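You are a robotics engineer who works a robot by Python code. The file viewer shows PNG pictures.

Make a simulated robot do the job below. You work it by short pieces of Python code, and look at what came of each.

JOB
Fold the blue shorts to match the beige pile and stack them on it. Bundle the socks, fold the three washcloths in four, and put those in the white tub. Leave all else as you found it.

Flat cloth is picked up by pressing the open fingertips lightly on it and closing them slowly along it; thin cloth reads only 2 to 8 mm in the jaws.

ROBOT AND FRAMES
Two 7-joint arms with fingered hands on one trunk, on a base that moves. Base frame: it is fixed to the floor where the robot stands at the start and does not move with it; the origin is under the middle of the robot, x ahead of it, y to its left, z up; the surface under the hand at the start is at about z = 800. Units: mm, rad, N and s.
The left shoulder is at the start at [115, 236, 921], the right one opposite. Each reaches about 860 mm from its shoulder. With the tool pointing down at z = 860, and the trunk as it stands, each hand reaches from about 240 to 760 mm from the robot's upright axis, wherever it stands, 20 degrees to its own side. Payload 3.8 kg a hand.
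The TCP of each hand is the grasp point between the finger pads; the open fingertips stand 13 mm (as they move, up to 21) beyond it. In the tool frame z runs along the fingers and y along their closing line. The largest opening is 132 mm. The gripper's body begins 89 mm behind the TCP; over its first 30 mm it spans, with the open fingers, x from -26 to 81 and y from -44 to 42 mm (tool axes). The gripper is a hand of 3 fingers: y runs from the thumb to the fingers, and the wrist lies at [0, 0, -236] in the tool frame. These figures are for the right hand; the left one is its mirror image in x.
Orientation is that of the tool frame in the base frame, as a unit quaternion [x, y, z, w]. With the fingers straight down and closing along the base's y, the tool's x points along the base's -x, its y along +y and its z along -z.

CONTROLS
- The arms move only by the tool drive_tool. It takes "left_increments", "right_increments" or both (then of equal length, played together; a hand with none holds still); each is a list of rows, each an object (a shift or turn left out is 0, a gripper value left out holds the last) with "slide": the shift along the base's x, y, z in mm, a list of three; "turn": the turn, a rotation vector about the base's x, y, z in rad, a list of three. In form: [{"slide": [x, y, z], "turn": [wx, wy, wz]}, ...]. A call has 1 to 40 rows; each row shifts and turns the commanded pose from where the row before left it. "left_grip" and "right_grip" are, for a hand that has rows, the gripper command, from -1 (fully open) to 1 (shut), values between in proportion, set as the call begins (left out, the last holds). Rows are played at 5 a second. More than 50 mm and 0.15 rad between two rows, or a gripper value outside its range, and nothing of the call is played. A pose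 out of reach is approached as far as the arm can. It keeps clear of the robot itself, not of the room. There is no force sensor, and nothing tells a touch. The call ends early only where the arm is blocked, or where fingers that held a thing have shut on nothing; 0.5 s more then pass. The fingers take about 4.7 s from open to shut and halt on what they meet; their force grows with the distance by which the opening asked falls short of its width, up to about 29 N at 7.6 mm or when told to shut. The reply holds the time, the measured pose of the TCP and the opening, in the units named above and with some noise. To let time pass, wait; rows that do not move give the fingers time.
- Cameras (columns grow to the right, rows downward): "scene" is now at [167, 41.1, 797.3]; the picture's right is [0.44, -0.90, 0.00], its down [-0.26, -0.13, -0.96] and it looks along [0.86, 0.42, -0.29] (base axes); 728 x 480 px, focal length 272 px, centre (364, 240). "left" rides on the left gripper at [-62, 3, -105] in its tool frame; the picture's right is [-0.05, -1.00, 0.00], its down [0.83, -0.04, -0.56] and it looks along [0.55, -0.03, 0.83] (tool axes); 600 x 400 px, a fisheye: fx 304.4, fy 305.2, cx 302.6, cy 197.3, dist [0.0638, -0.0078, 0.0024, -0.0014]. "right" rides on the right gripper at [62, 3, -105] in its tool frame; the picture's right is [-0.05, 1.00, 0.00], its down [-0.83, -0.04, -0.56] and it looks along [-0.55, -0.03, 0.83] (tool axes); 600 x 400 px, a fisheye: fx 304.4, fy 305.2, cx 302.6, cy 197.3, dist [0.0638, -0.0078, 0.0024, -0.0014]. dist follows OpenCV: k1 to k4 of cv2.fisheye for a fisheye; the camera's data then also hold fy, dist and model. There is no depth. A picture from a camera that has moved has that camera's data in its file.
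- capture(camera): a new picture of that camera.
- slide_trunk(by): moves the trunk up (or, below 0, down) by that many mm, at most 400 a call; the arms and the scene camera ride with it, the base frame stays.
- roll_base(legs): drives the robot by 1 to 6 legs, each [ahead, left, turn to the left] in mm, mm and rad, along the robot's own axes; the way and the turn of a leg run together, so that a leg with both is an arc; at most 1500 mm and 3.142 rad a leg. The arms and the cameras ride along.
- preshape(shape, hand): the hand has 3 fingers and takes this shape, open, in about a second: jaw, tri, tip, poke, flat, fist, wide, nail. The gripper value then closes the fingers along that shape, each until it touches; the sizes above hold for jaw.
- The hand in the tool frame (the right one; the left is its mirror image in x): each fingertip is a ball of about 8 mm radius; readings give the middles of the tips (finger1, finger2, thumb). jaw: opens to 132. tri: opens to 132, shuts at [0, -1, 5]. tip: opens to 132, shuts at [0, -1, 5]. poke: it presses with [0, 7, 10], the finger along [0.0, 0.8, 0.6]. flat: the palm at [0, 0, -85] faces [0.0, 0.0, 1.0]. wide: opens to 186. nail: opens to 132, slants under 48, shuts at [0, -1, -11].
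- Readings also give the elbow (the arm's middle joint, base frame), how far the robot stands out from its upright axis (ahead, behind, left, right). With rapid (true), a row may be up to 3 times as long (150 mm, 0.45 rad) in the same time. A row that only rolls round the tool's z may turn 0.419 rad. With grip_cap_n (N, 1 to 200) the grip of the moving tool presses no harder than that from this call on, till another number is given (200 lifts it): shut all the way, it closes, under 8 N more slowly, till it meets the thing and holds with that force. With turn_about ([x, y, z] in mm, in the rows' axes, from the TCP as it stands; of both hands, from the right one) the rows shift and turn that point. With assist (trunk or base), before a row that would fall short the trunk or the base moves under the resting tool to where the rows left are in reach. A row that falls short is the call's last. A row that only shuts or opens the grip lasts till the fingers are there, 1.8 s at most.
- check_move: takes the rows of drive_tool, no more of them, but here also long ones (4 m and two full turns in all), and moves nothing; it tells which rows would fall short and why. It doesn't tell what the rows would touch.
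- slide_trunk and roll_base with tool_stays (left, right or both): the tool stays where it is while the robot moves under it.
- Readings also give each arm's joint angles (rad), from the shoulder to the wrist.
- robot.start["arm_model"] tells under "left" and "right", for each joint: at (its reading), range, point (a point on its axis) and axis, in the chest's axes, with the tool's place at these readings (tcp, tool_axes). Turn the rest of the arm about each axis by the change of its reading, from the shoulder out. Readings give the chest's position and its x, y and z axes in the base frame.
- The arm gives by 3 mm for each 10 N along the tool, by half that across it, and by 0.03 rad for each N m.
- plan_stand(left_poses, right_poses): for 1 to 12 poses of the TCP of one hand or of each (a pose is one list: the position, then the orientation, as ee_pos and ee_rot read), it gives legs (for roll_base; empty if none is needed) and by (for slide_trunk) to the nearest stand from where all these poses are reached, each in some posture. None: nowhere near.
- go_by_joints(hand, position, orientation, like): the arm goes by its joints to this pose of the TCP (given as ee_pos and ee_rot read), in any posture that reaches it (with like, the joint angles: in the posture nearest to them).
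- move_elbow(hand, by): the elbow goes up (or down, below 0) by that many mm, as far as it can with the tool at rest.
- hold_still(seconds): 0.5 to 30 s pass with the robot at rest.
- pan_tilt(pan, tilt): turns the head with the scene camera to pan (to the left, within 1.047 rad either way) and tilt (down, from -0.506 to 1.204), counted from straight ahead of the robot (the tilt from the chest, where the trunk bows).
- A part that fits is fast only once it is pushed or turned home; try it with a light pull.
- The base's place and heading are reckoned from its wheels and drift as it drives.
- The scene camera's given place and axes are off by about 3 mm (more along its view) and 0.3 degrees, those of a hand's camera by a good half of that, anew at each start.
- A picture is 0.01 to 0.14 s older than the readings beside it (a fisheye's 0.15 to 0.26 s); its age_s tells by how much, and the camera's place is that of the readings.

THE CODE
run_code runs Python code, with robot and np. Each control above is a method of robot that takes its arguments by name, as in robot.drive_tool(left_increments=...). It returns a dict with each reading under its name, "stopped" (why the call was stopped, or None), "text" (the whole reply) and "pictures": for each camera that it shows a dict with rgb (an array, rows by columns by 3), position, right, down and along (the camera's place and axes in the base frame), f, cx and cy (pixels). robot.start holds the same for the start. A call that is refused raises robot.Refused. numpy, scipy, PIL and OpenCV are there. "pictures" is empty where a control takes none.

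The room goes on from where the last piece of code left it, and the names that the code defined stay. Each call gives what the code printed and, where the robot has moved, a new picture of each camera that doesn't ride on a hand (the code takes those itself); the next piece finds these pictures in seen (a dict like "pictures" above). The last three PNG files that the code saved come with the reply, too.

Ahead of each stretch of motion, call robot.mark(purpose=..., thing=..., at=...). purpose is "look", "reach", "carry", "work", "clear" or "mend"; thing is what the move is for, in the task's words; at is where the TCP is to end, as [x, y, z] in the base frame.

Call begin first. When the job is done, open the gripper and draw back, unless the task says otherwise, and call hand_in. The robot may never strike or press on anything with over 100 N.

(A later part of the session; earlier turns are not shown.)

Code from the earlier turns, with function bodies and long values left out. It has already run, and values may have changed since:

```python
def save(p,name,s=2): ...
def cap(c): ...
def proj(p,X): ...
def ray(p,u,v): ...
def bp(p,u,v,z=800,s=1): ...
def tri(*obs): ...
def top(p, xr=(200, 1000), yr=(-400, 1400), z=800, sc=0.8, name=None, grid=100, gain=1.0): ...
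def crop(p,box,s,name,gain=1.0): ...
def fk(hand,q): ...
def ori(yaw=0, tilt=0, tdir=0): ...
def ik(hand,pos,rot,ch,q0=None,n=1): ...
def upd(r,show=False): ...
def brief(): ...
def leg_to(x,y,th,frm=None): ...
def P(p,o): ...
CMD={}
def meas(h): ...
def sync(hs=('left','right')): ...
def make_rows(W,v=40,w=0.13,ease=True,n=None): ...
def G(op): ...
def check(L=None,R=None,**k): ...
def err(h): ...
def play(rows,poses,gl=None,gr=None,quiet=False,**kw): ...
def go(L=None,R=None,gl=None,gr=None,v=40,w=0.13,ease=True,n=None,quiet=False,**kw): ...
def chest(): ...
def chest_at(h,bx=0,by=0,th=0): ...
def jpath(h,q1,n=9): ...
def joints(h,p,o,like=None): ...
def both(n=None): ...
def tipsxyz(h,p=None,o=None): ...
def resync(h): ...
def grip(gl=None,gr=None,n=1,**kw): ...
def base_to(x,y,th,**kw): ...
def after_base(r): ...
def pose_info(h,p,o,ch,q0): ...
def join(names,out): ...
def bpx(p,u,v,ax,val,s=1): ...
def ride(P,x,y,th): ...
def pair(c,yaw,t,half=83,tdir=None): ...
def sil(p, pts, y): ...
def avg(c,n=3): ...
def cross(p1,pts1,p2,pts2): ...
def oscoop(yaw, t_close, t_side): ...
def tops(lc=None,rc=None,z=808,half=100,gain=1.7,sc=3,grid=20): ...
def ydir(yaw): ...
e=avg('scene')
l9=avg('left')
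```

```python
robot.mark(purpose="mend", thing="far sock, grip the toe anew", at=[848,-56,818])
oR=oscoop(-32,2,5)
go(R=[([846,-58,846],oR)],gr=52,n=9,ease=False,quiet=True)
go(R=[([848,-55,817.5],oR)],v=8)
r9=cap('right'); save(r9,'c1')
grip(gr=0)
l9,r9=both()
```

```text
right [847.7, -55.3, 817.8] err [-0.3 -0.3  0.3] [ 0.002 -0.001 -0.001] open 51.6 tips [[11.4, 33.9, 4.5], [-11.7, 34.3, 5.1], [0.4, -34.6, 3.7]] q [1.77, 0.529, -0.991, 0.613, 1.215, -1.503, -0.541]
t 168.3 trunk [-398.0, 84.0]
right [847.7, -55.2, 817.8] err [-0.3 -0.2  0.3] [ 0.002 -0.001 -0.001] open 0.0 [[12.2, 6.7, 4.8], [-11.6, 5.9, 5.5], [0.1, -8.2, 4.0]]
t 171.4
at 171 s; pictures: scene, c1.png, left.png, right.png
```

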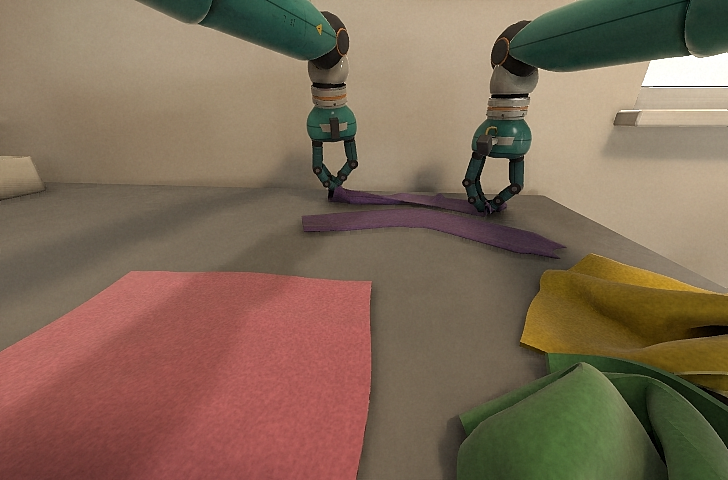

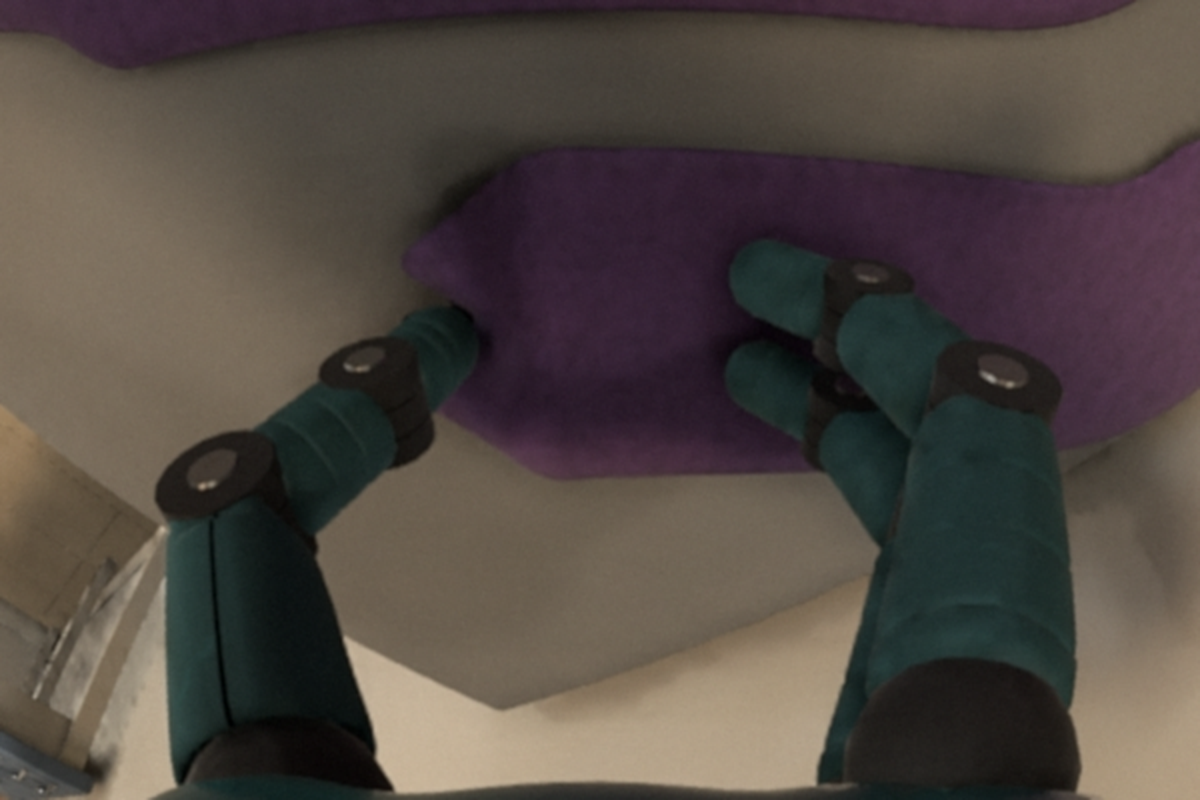

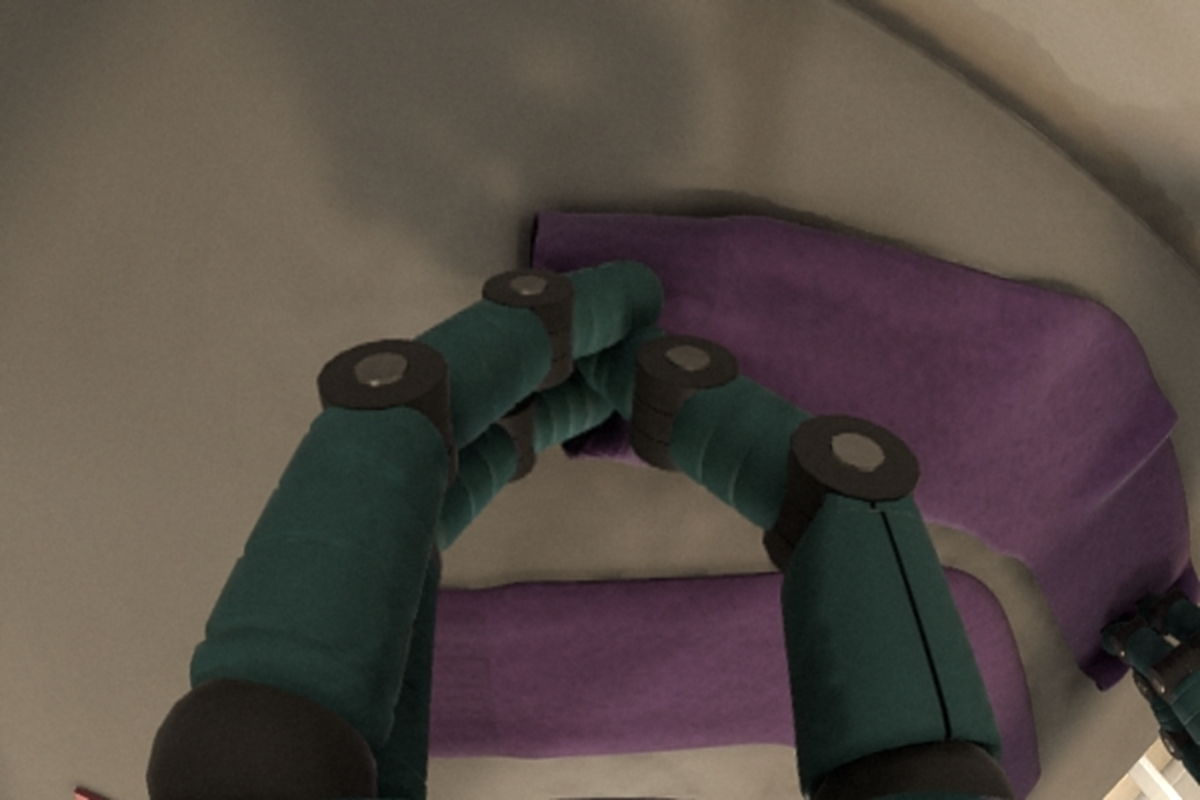

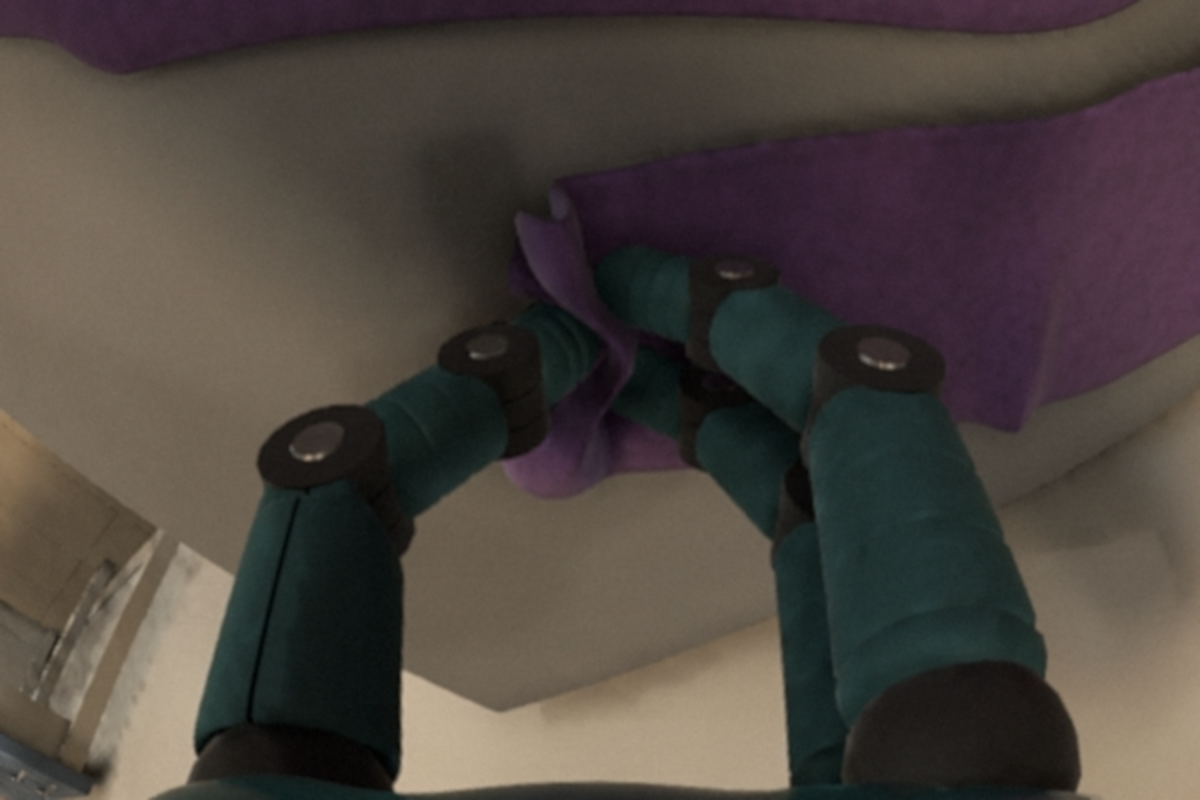

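```python
robot.mark(purpose="carry", thing="far sock onto the near sock", at=[718,-40,824])
sync(['left'])
oL=oscoop(22,0,6); oR=oscoop(-32,0,0)
L=[([872,230,865],None),([800,227,885],oL),([742,224,862],oL),([733,224,830],oL)]
R=[([846,-52,862],None),([780,-54,885],oR),([722,-50,860],oR),([717,-41,825],oR)]
go(L=L,R=R,v=16)
l9,r9=both()
```

```text
left [733.7, 224.6, 830.0] err [0.7 0.6 0. ] [-0.002  0.    -0.005] open 0.0 tips [[-12.3, -2.1, 4.6], [11.9, 5.6, 4.8], [-0.3, -2.2, 4.7]] q [1.838, 0.813, -1.361, 1.379, -1.66, 1.431, -0.257]
right [716.3, -41.8, 824.9] err [-0.7 -0.8 -0.1] [0.002 0.001 0.004] open 0.0 tips [[12.2, 6.7, 4.8], [-11.6, 5.9, 5.5], [0.1, -8.2, 4.0]] q [1.555, 0.801, -0.92, 1.442, 1.306, -1.712, -0.068]
t 175.0 trunk [-398.0, 84.0]
at 175 s; pictures: scene, left.png, right.png
```

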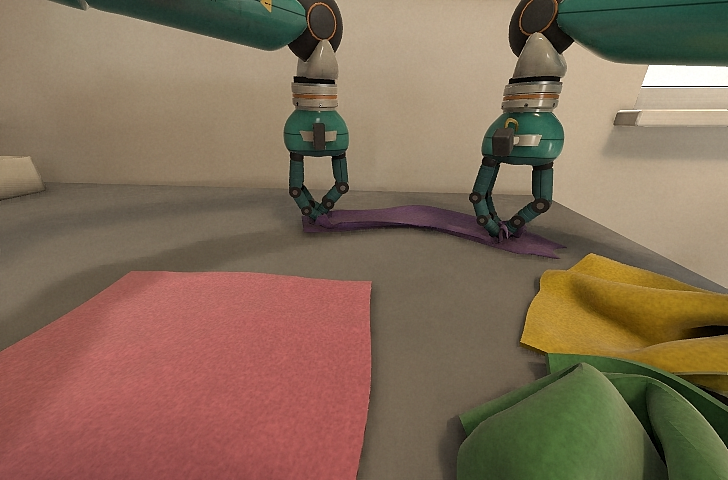

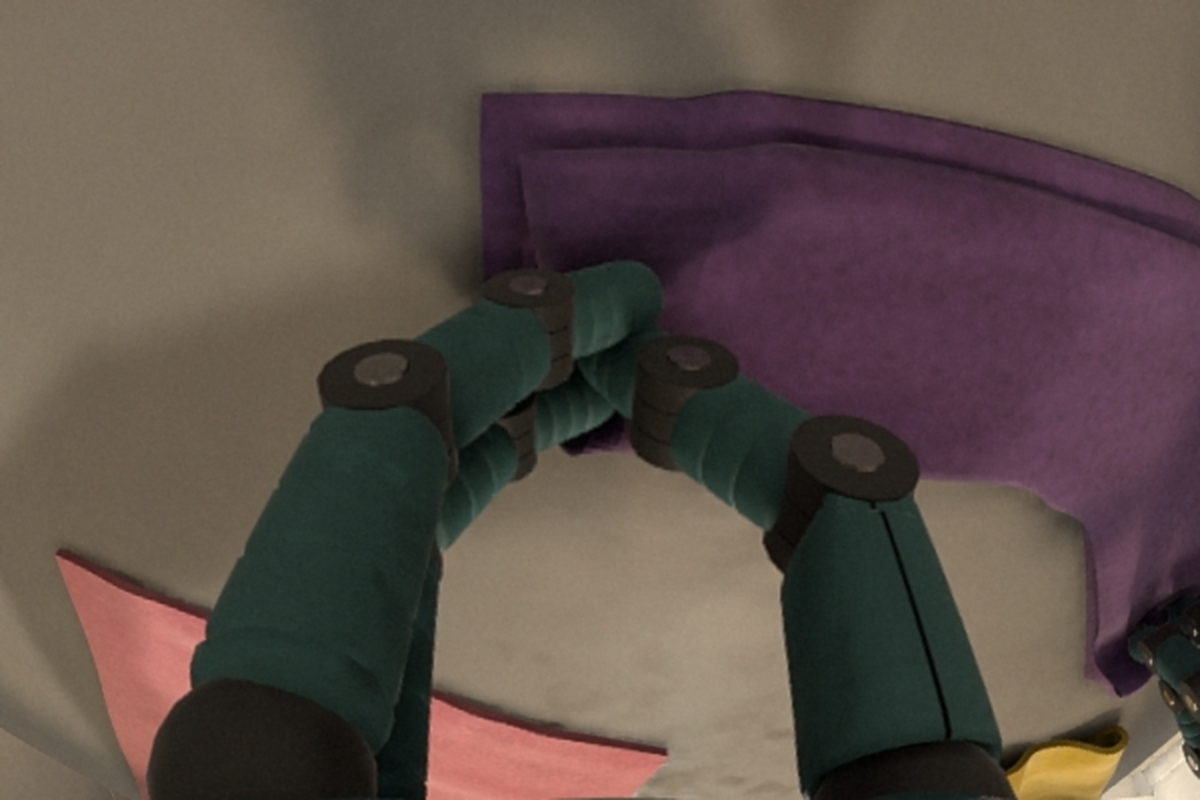

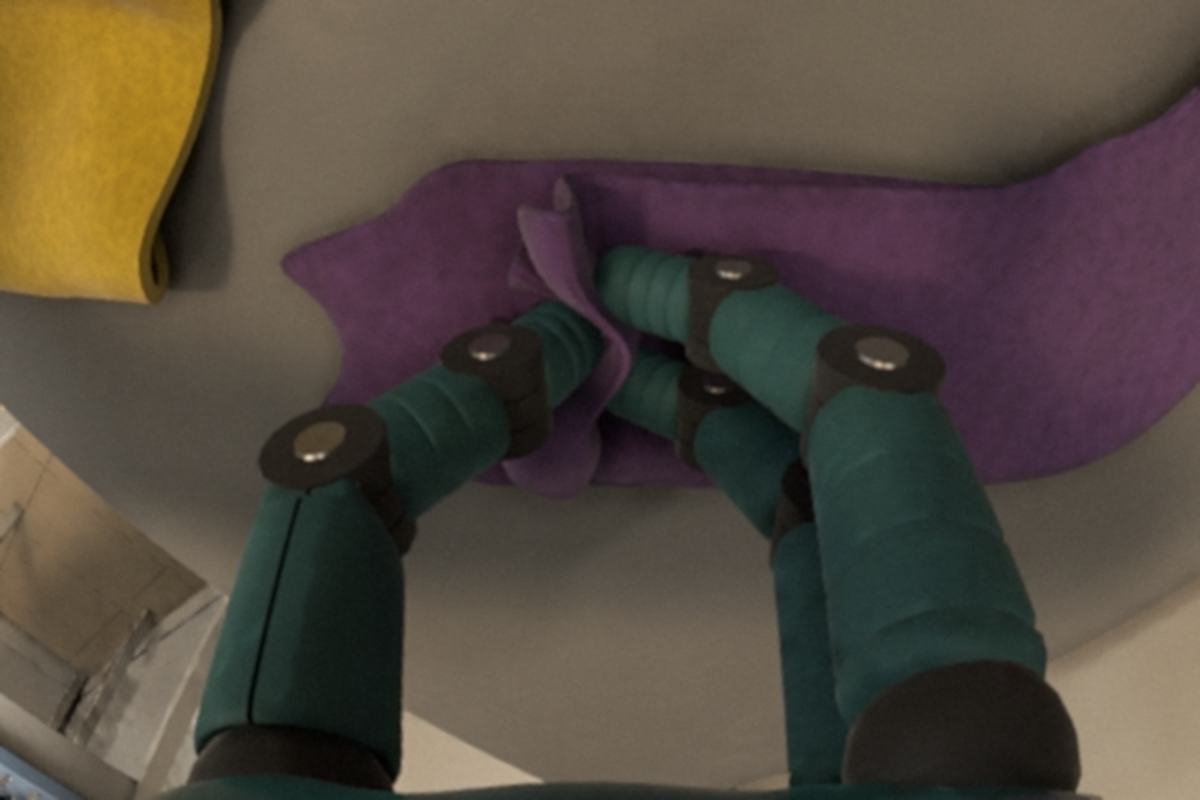

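```python
robot.mark(purpose="clear", thing="socks", at=[699,-70,819])
go(L=[([738,236,826],None)],R=[([717,-41,822],None)],n=3,ease=False,quiet=True)
pR=np.array([717,-41,0])-37*ydir(-32)
go(L=[([738,237,828],None),([736,240,840],None),([720,300,900],None)],R=[(np.array([717,-41,821])-12*ydir(-32),oscoop(-32,2,0)),(np.array([717,-41,820.5])-26*ydir(-32),oscoop(-32,3,0)),(pR+[0,0,818],oscoop(-32,6,0))],gl=36,gr=76,n=14,ease=False,v=100,w=0.02)
l9,r9=both()
```

```text
left [720.5, 300.1, 900.0] err [0.5 0.1 0. ] [-0.003 -0.004 -0.007] open 36.5 tips [[-12.0, 25.6, 5.2], [12.0, 25.8, 4.6], [0.2, -26.5, 4.3]] q [1.897, 1.049, -1.326, 1.51, -1.562, 1.508, -0.351]
right [697.3, -72.4, 821.3] err [-0.1 -0.   3.3] [-0.009  0.001  0.005] open 76.8 tips [[12.1, 45.9, 5.5], [-12.1, 46.2, 4.5], [-0.1, -45.7, 3.7]] q [1.428, 0.948, -0.845, 1.641, 1.319, -1.627, -0.052]
t 179.2 trunk [-398.0, 84.0]
at 179 s; pictures: scene, left.png, right.png
```

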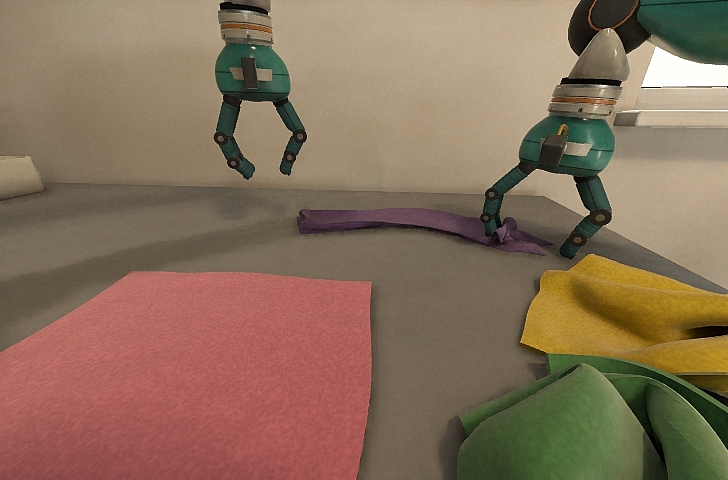

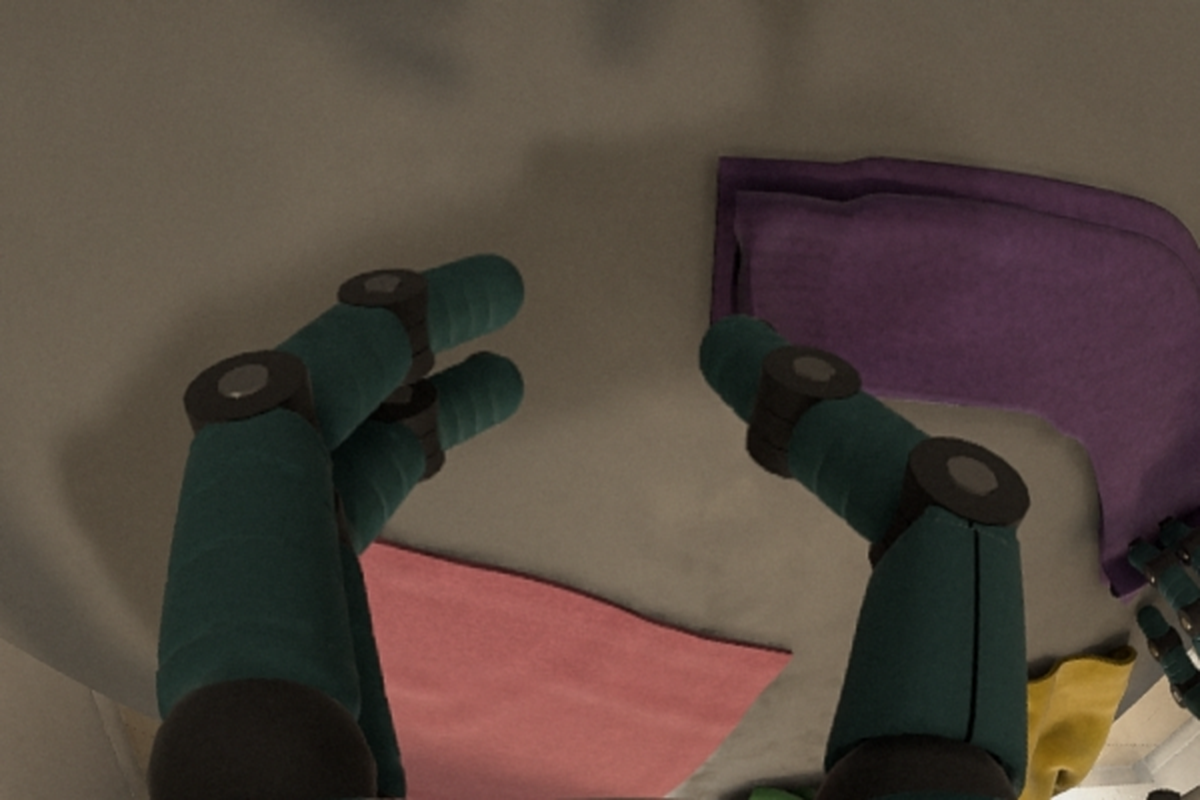

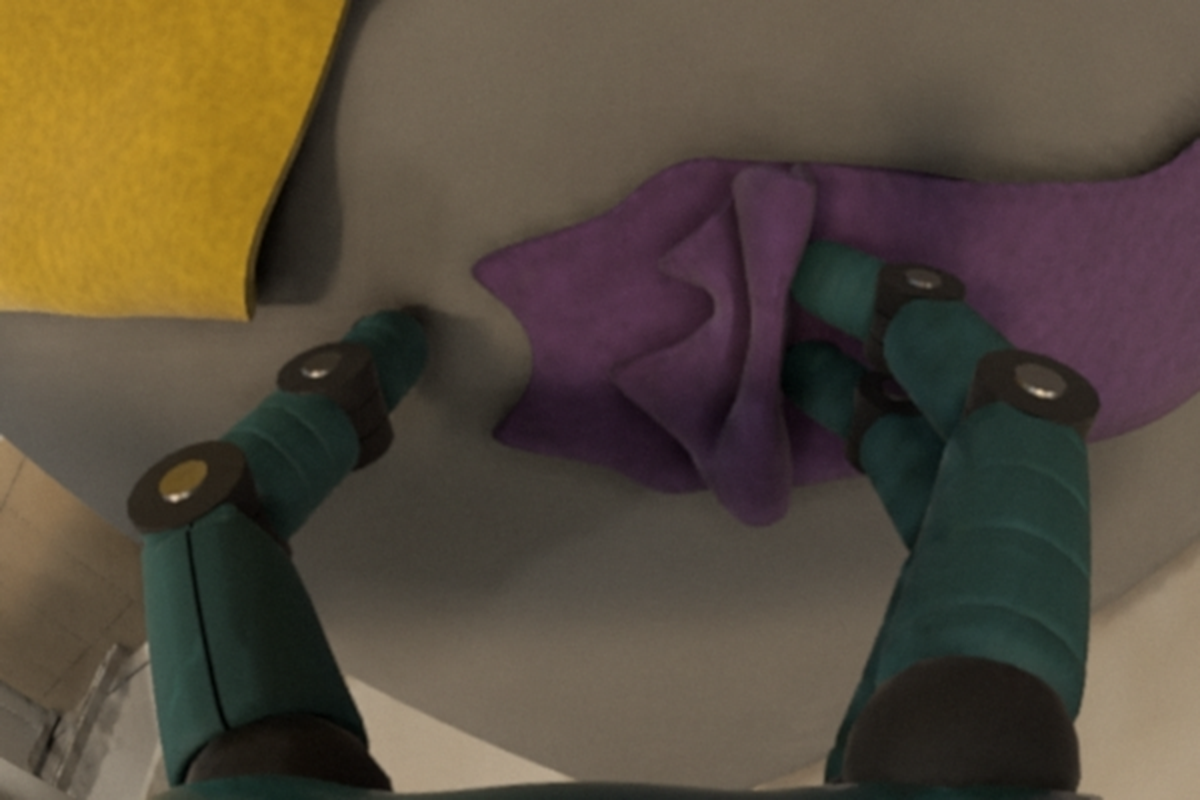

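```python
robot.mark(purpose="work", thing="bundle the socks: take both toes", at=[719,-38,819])
p0=CMD['right'][0].copy(); p0[2]=819
go(R=[(p0+20*ydir(-32),oscoop(-32,8,0)),(p0+41*ydir(-32),oscoop(-32,17,0))],gr=0,n=14,ease=False,v=2,w=1,quiet=True)
grip(gr=0)
l9,r9=both()
```

```text
right [718.5, -40.1, 823.7] err [-0.6 -2.5  4.7] [-0.008  0.002 -0.003] open 14.4 [[11.8, -10.9, -1.2], [-12.1, -11.3, -1.3], [-0.1, -27.6, 2.2]]
t 183.2
at 184 s; pictures: scene, left.png, right.png
```

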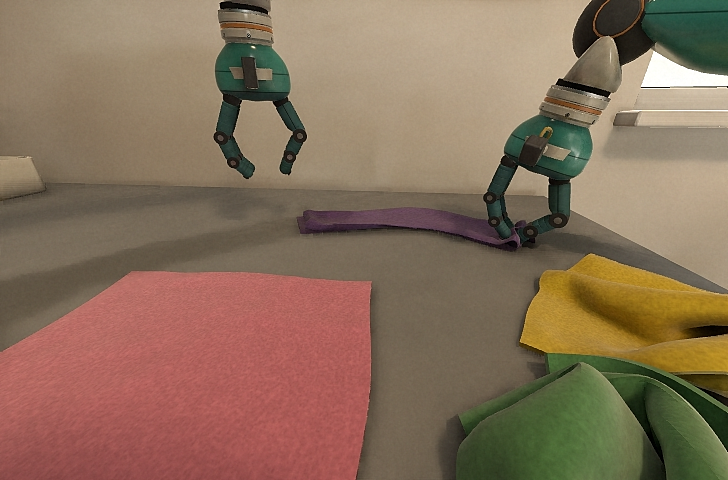

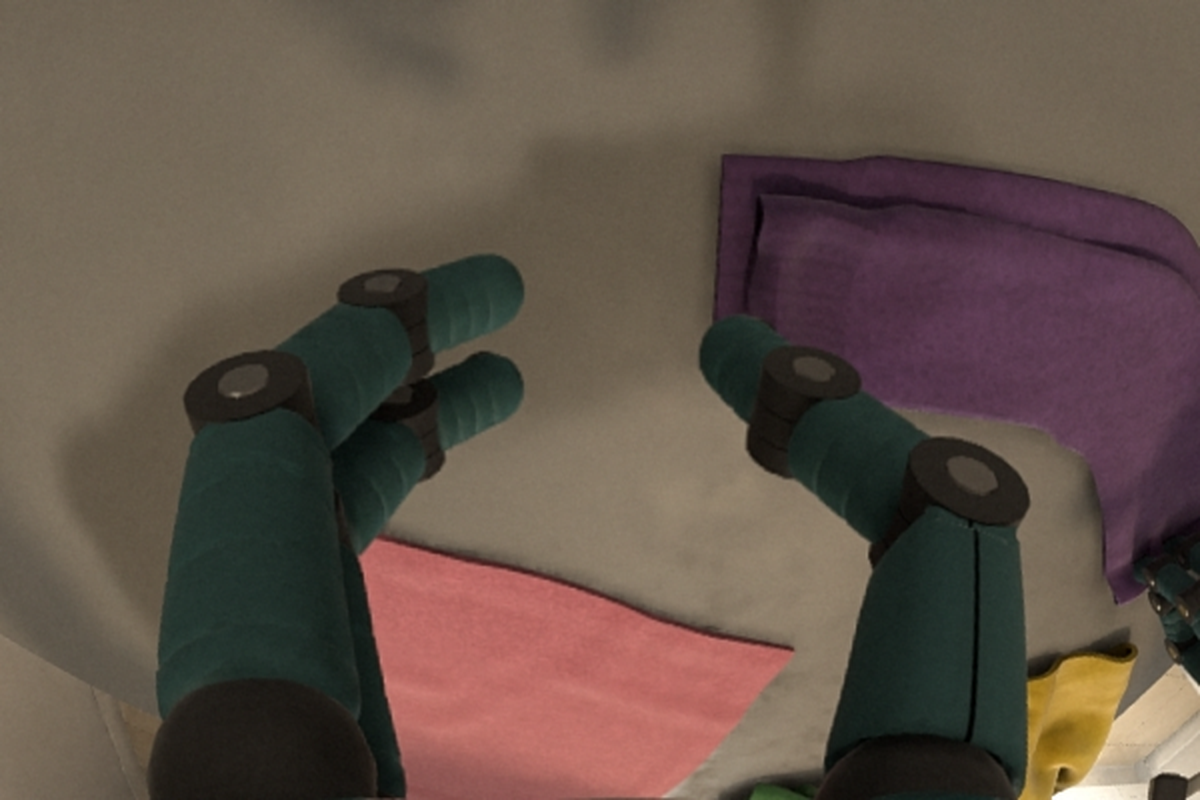

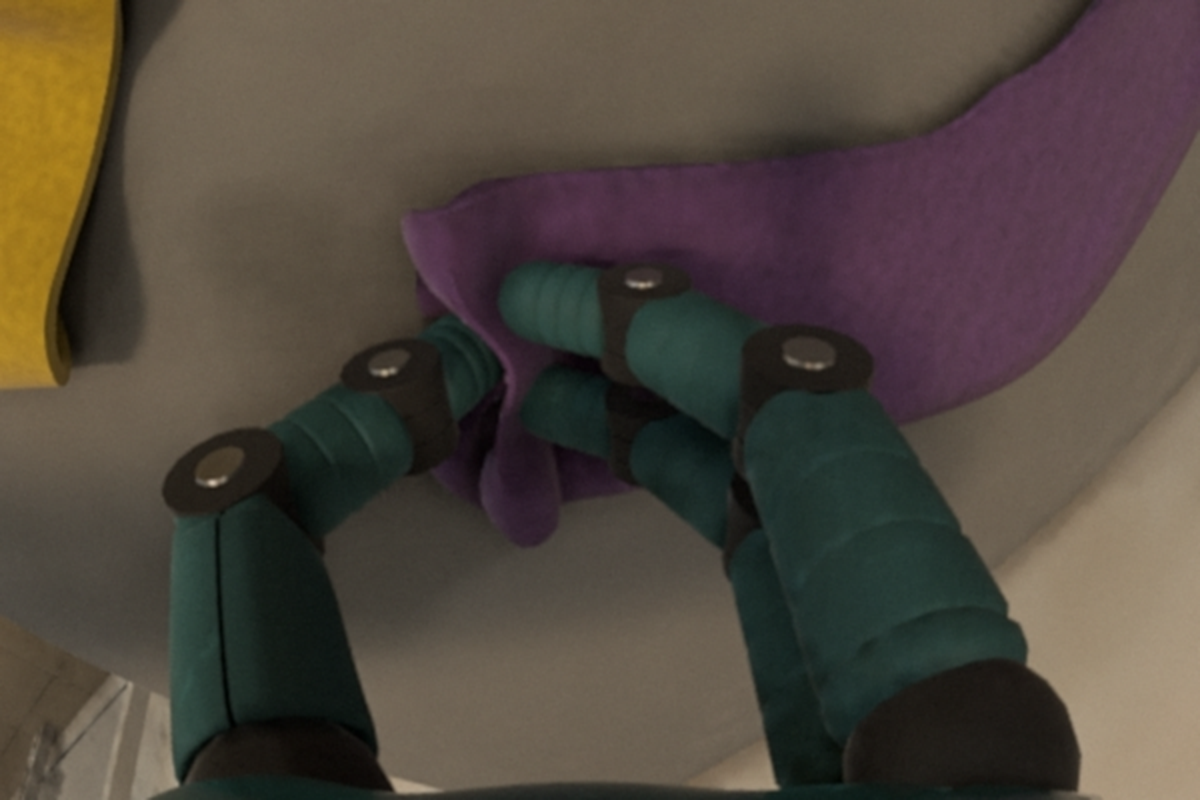

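```python
robot.mark(purpose="work", thing="bundle the socks", at=[725,-28,870])
go(R=[([719,-38,835],oscoop(-32,12,0)),([724,-28,870],oscoop(-30,0,0))],v=12)
l9,r9=both(); crop(cap('scene'),(280,120,600,280),4,'c1',1.5)
```

```text
right [723.2, -28.1, 870.5] err [-0.8 -0.1  0.5] [-0.002  0.001  0.004] open 13.4 tips [[11.8, -10.9, -1.2], [-11.9, -10.1, 1.1], [-0.6, -26.6, 2.5]] q [1.651, 0.78, -0.913, 1.398, 1.351, -1.78, -0.096]
t 185.2 trunk [-398.0, 84.0]
at 185 s; pictures: scene, left.png, right.png, c1.png
```

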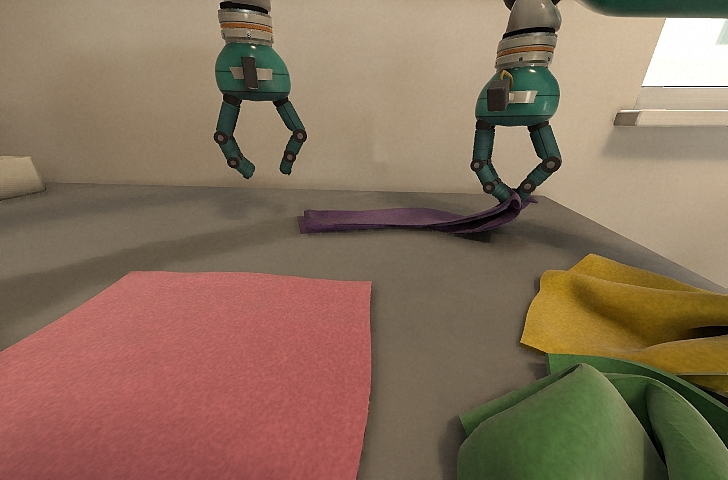

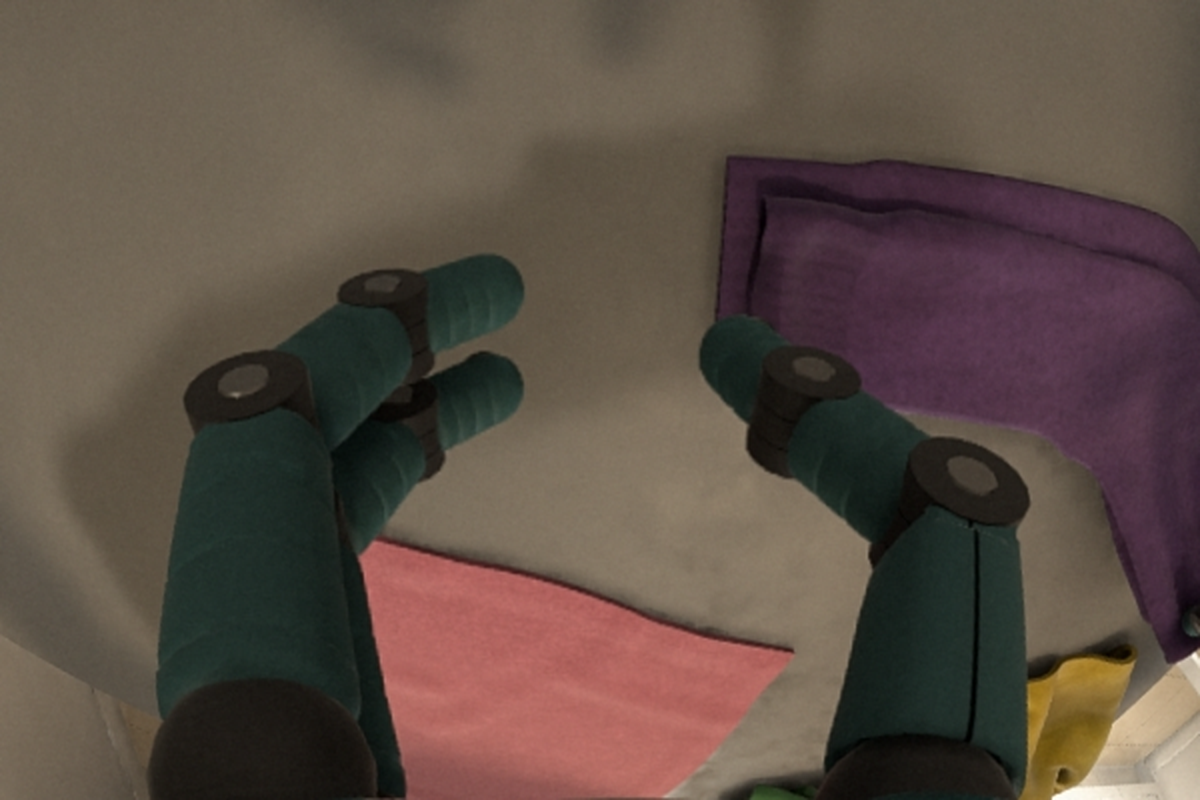

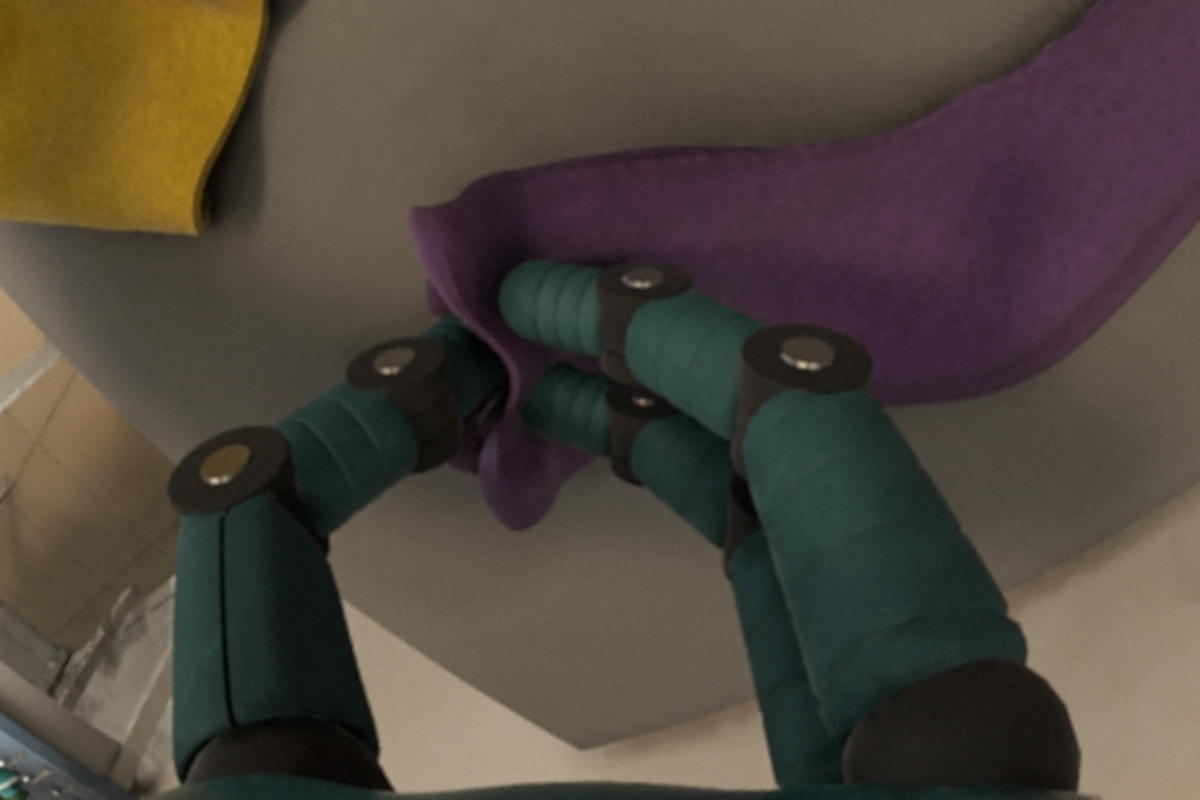

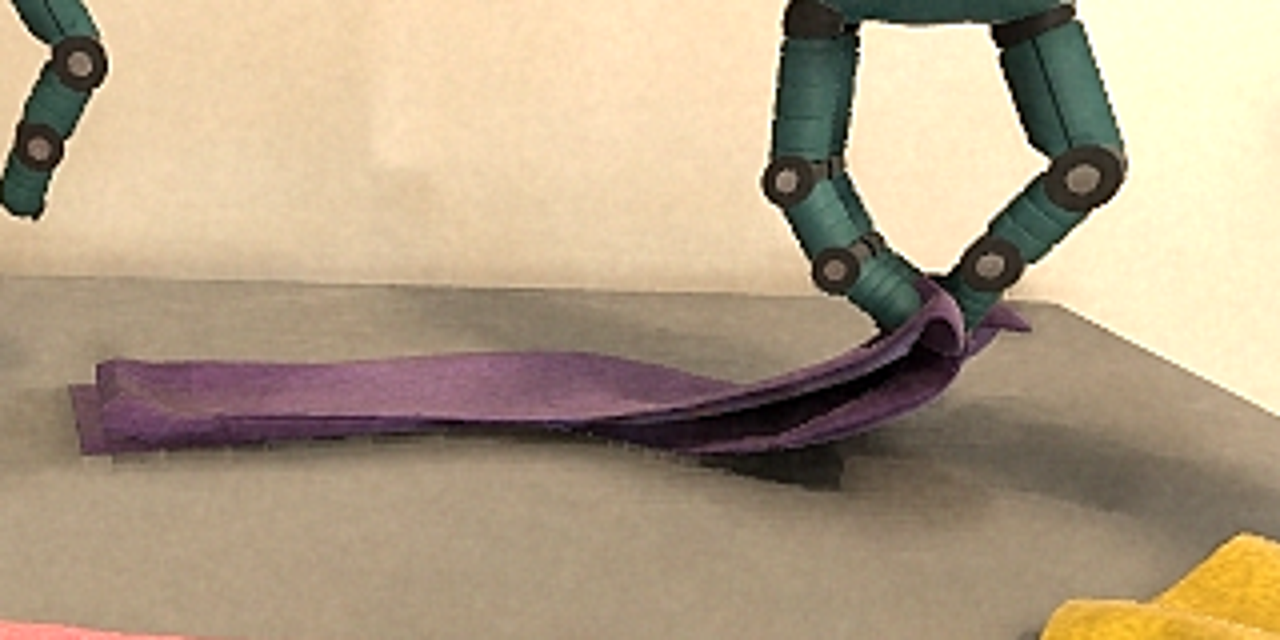

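```python
robot.mark(purpose="work", thing="bundle the socks: fold at the heel", at=[731,226,836])
R=[([748,25,915],oscoop(-20,-4,4)),([762,100,928],oscoop(0,-10,10)),([745,180,885],oscoop(14,-15,15)),([731,226,838],oscoop(20,-18,18))]
L=[([690,380,930],ori(15,0)),([650,450,950],ori(10,0)),([630,490,950],ori(5,0)),([620,500,950],ori(3,0))]
r=check(L=L,R=R,v=25)
if 'every row' in r['text']:
    go(L=L,R=R,v=25); l9,r9=both(); crop(cap('scene'),(220,120,540,280),4,'c1',1.5)
```

```text
16 rows: every row is in reach
left fingertips at the last pose, as now bent (base frame): [[631.0, 526.0, 945.0], [607.0, 525.0, 945.0], [622.0, 473.0, 947.0]]
right fingertips at the last pose, as now bent (base frame): [[722.0, 212.0, 839.0], [744.0, 220.0, 845.0], [738.0, 200.0, 844.0]]
left [620.0, 499.9, 949.9] err [ 0.  -0.1 -0.1] [-0.006 -0.002  0.004] open 36.5 tips [[-12.0, 25.6, 5.2], [12.0, 25.8, 4.6], [0.2, -26.5, 4.3]] q [1.766, 1.607, -1.208, 1.672, -1.36, 1.604, -1.061]
right [730.7, 225.4, 838.3] err [-0.3 -0.6  0.3] [0.    0.002 0.001] open 13.0 tips [[11.8, -10.9, -1.2], [-11.9, -10.1, 1.1], [0.6, -25.9, 1.9]] q [1.955, 0.044, -1.271, 0.813, 1.016, -1.574, -0.644]
t 189.0 trunk [-398.0, 84.0]
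at 189 s; pictures: scene, left.png, right.png, c1.png
```

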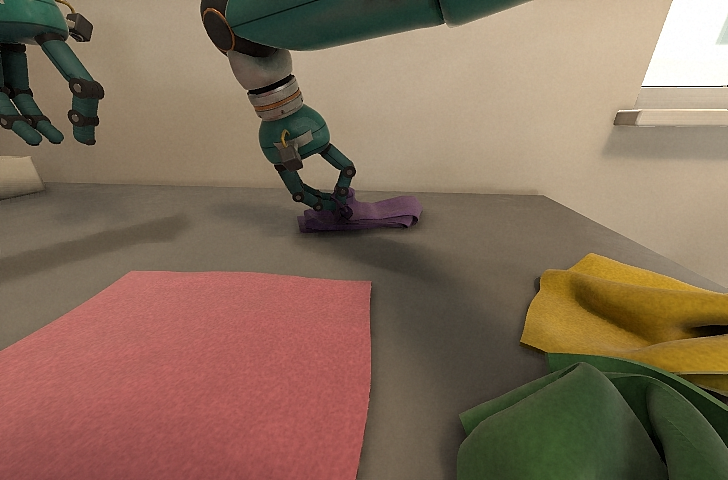

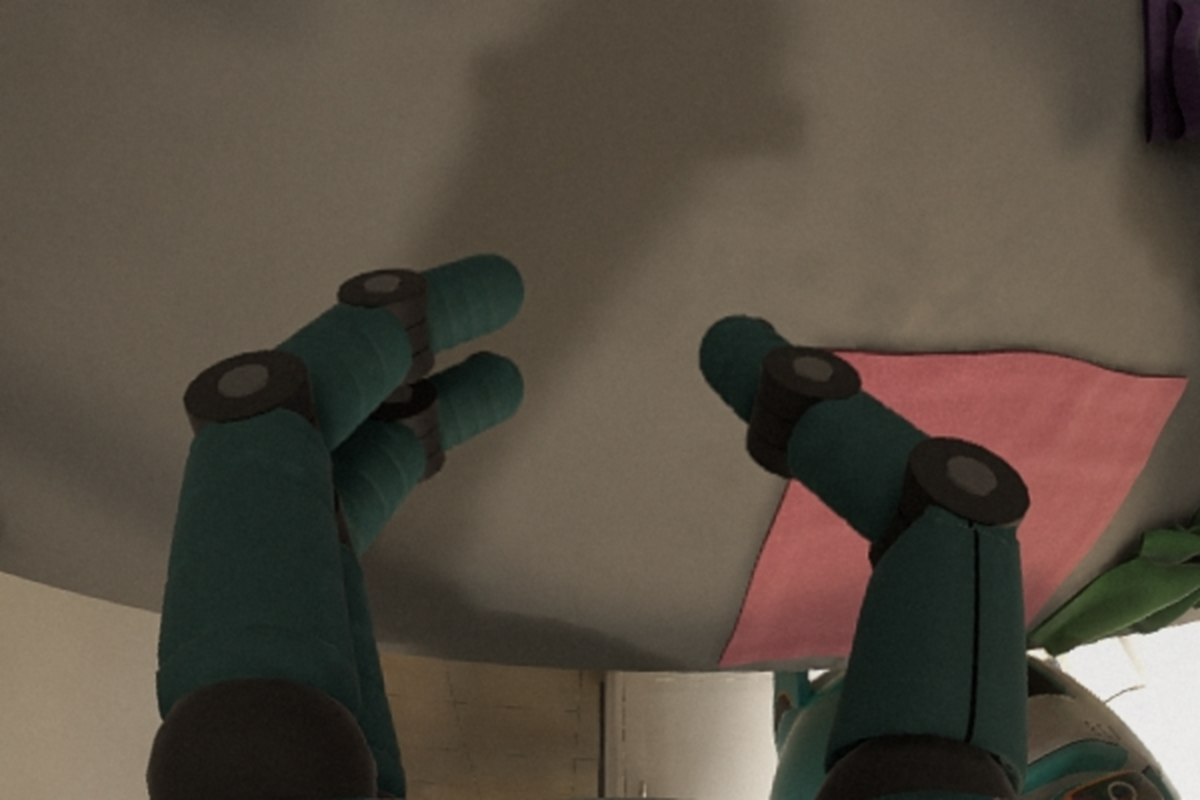

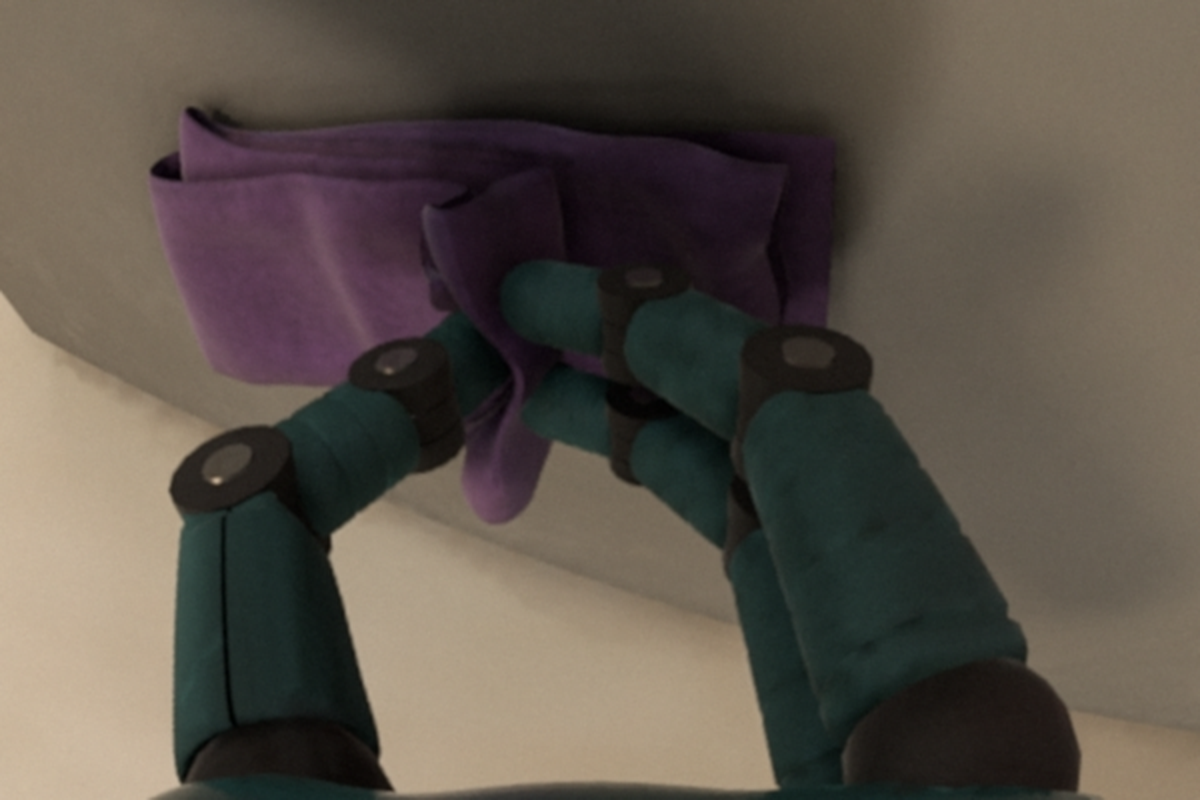

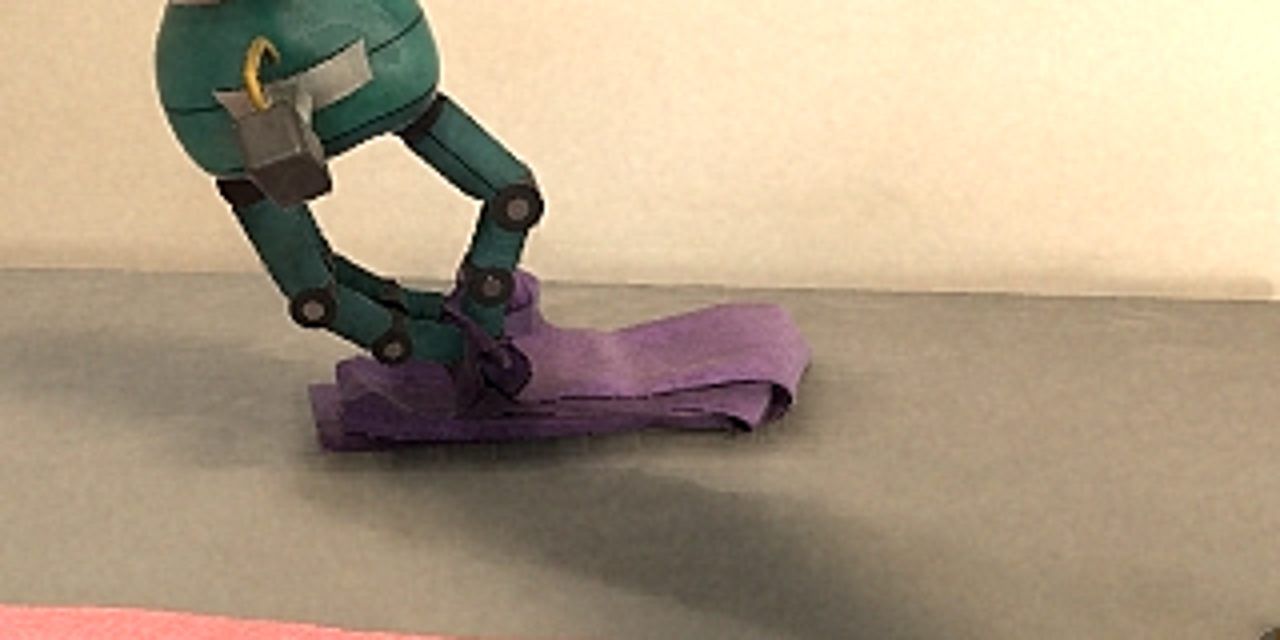

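```python
robot.mark(purpose="clear", thing="socks", at=[735,222,880])
go(R=[([731,224,840],oscoop(20,-12,16)),([730,226,852],oscoop(20,-6,14)),([738,205,890],oscoop(18,0,10))],gr=52,v=7,w=0.05,quiet=True)
robot.mark(purpose="reach", thing="socks, heel fold", at=[780,85,880])
go(R=[([775,90,885],oscoop(10,8,6))],gr=64,v=30)
r9=cap('right'); save(r9,'right'); top(r9,xr=(650,880),yr=(0,300),z=818,sc=3,grid=20,name='t1',gain=1.7); crop(cap('scene'),(220,120,540,280),4,'c1',1.5)
```

```text
right [774.9, 89.3, 885.1] err [-0.1 -0.7  0.1] [-0.     0.004 -0.001] open 63.1 tips [[12.3, 39.9, 5.3], [-11.7, 40.3, 6.4], [0.4, -40.1, 4.7]] q [1.805, 0.52, -0.951, 1.03, 1.337, -1.592, -0.864]
t 193.8 trunk [-398.0, 84.0]
at 194 s; pictures: scene, right.png, t1.png, c1.png
```

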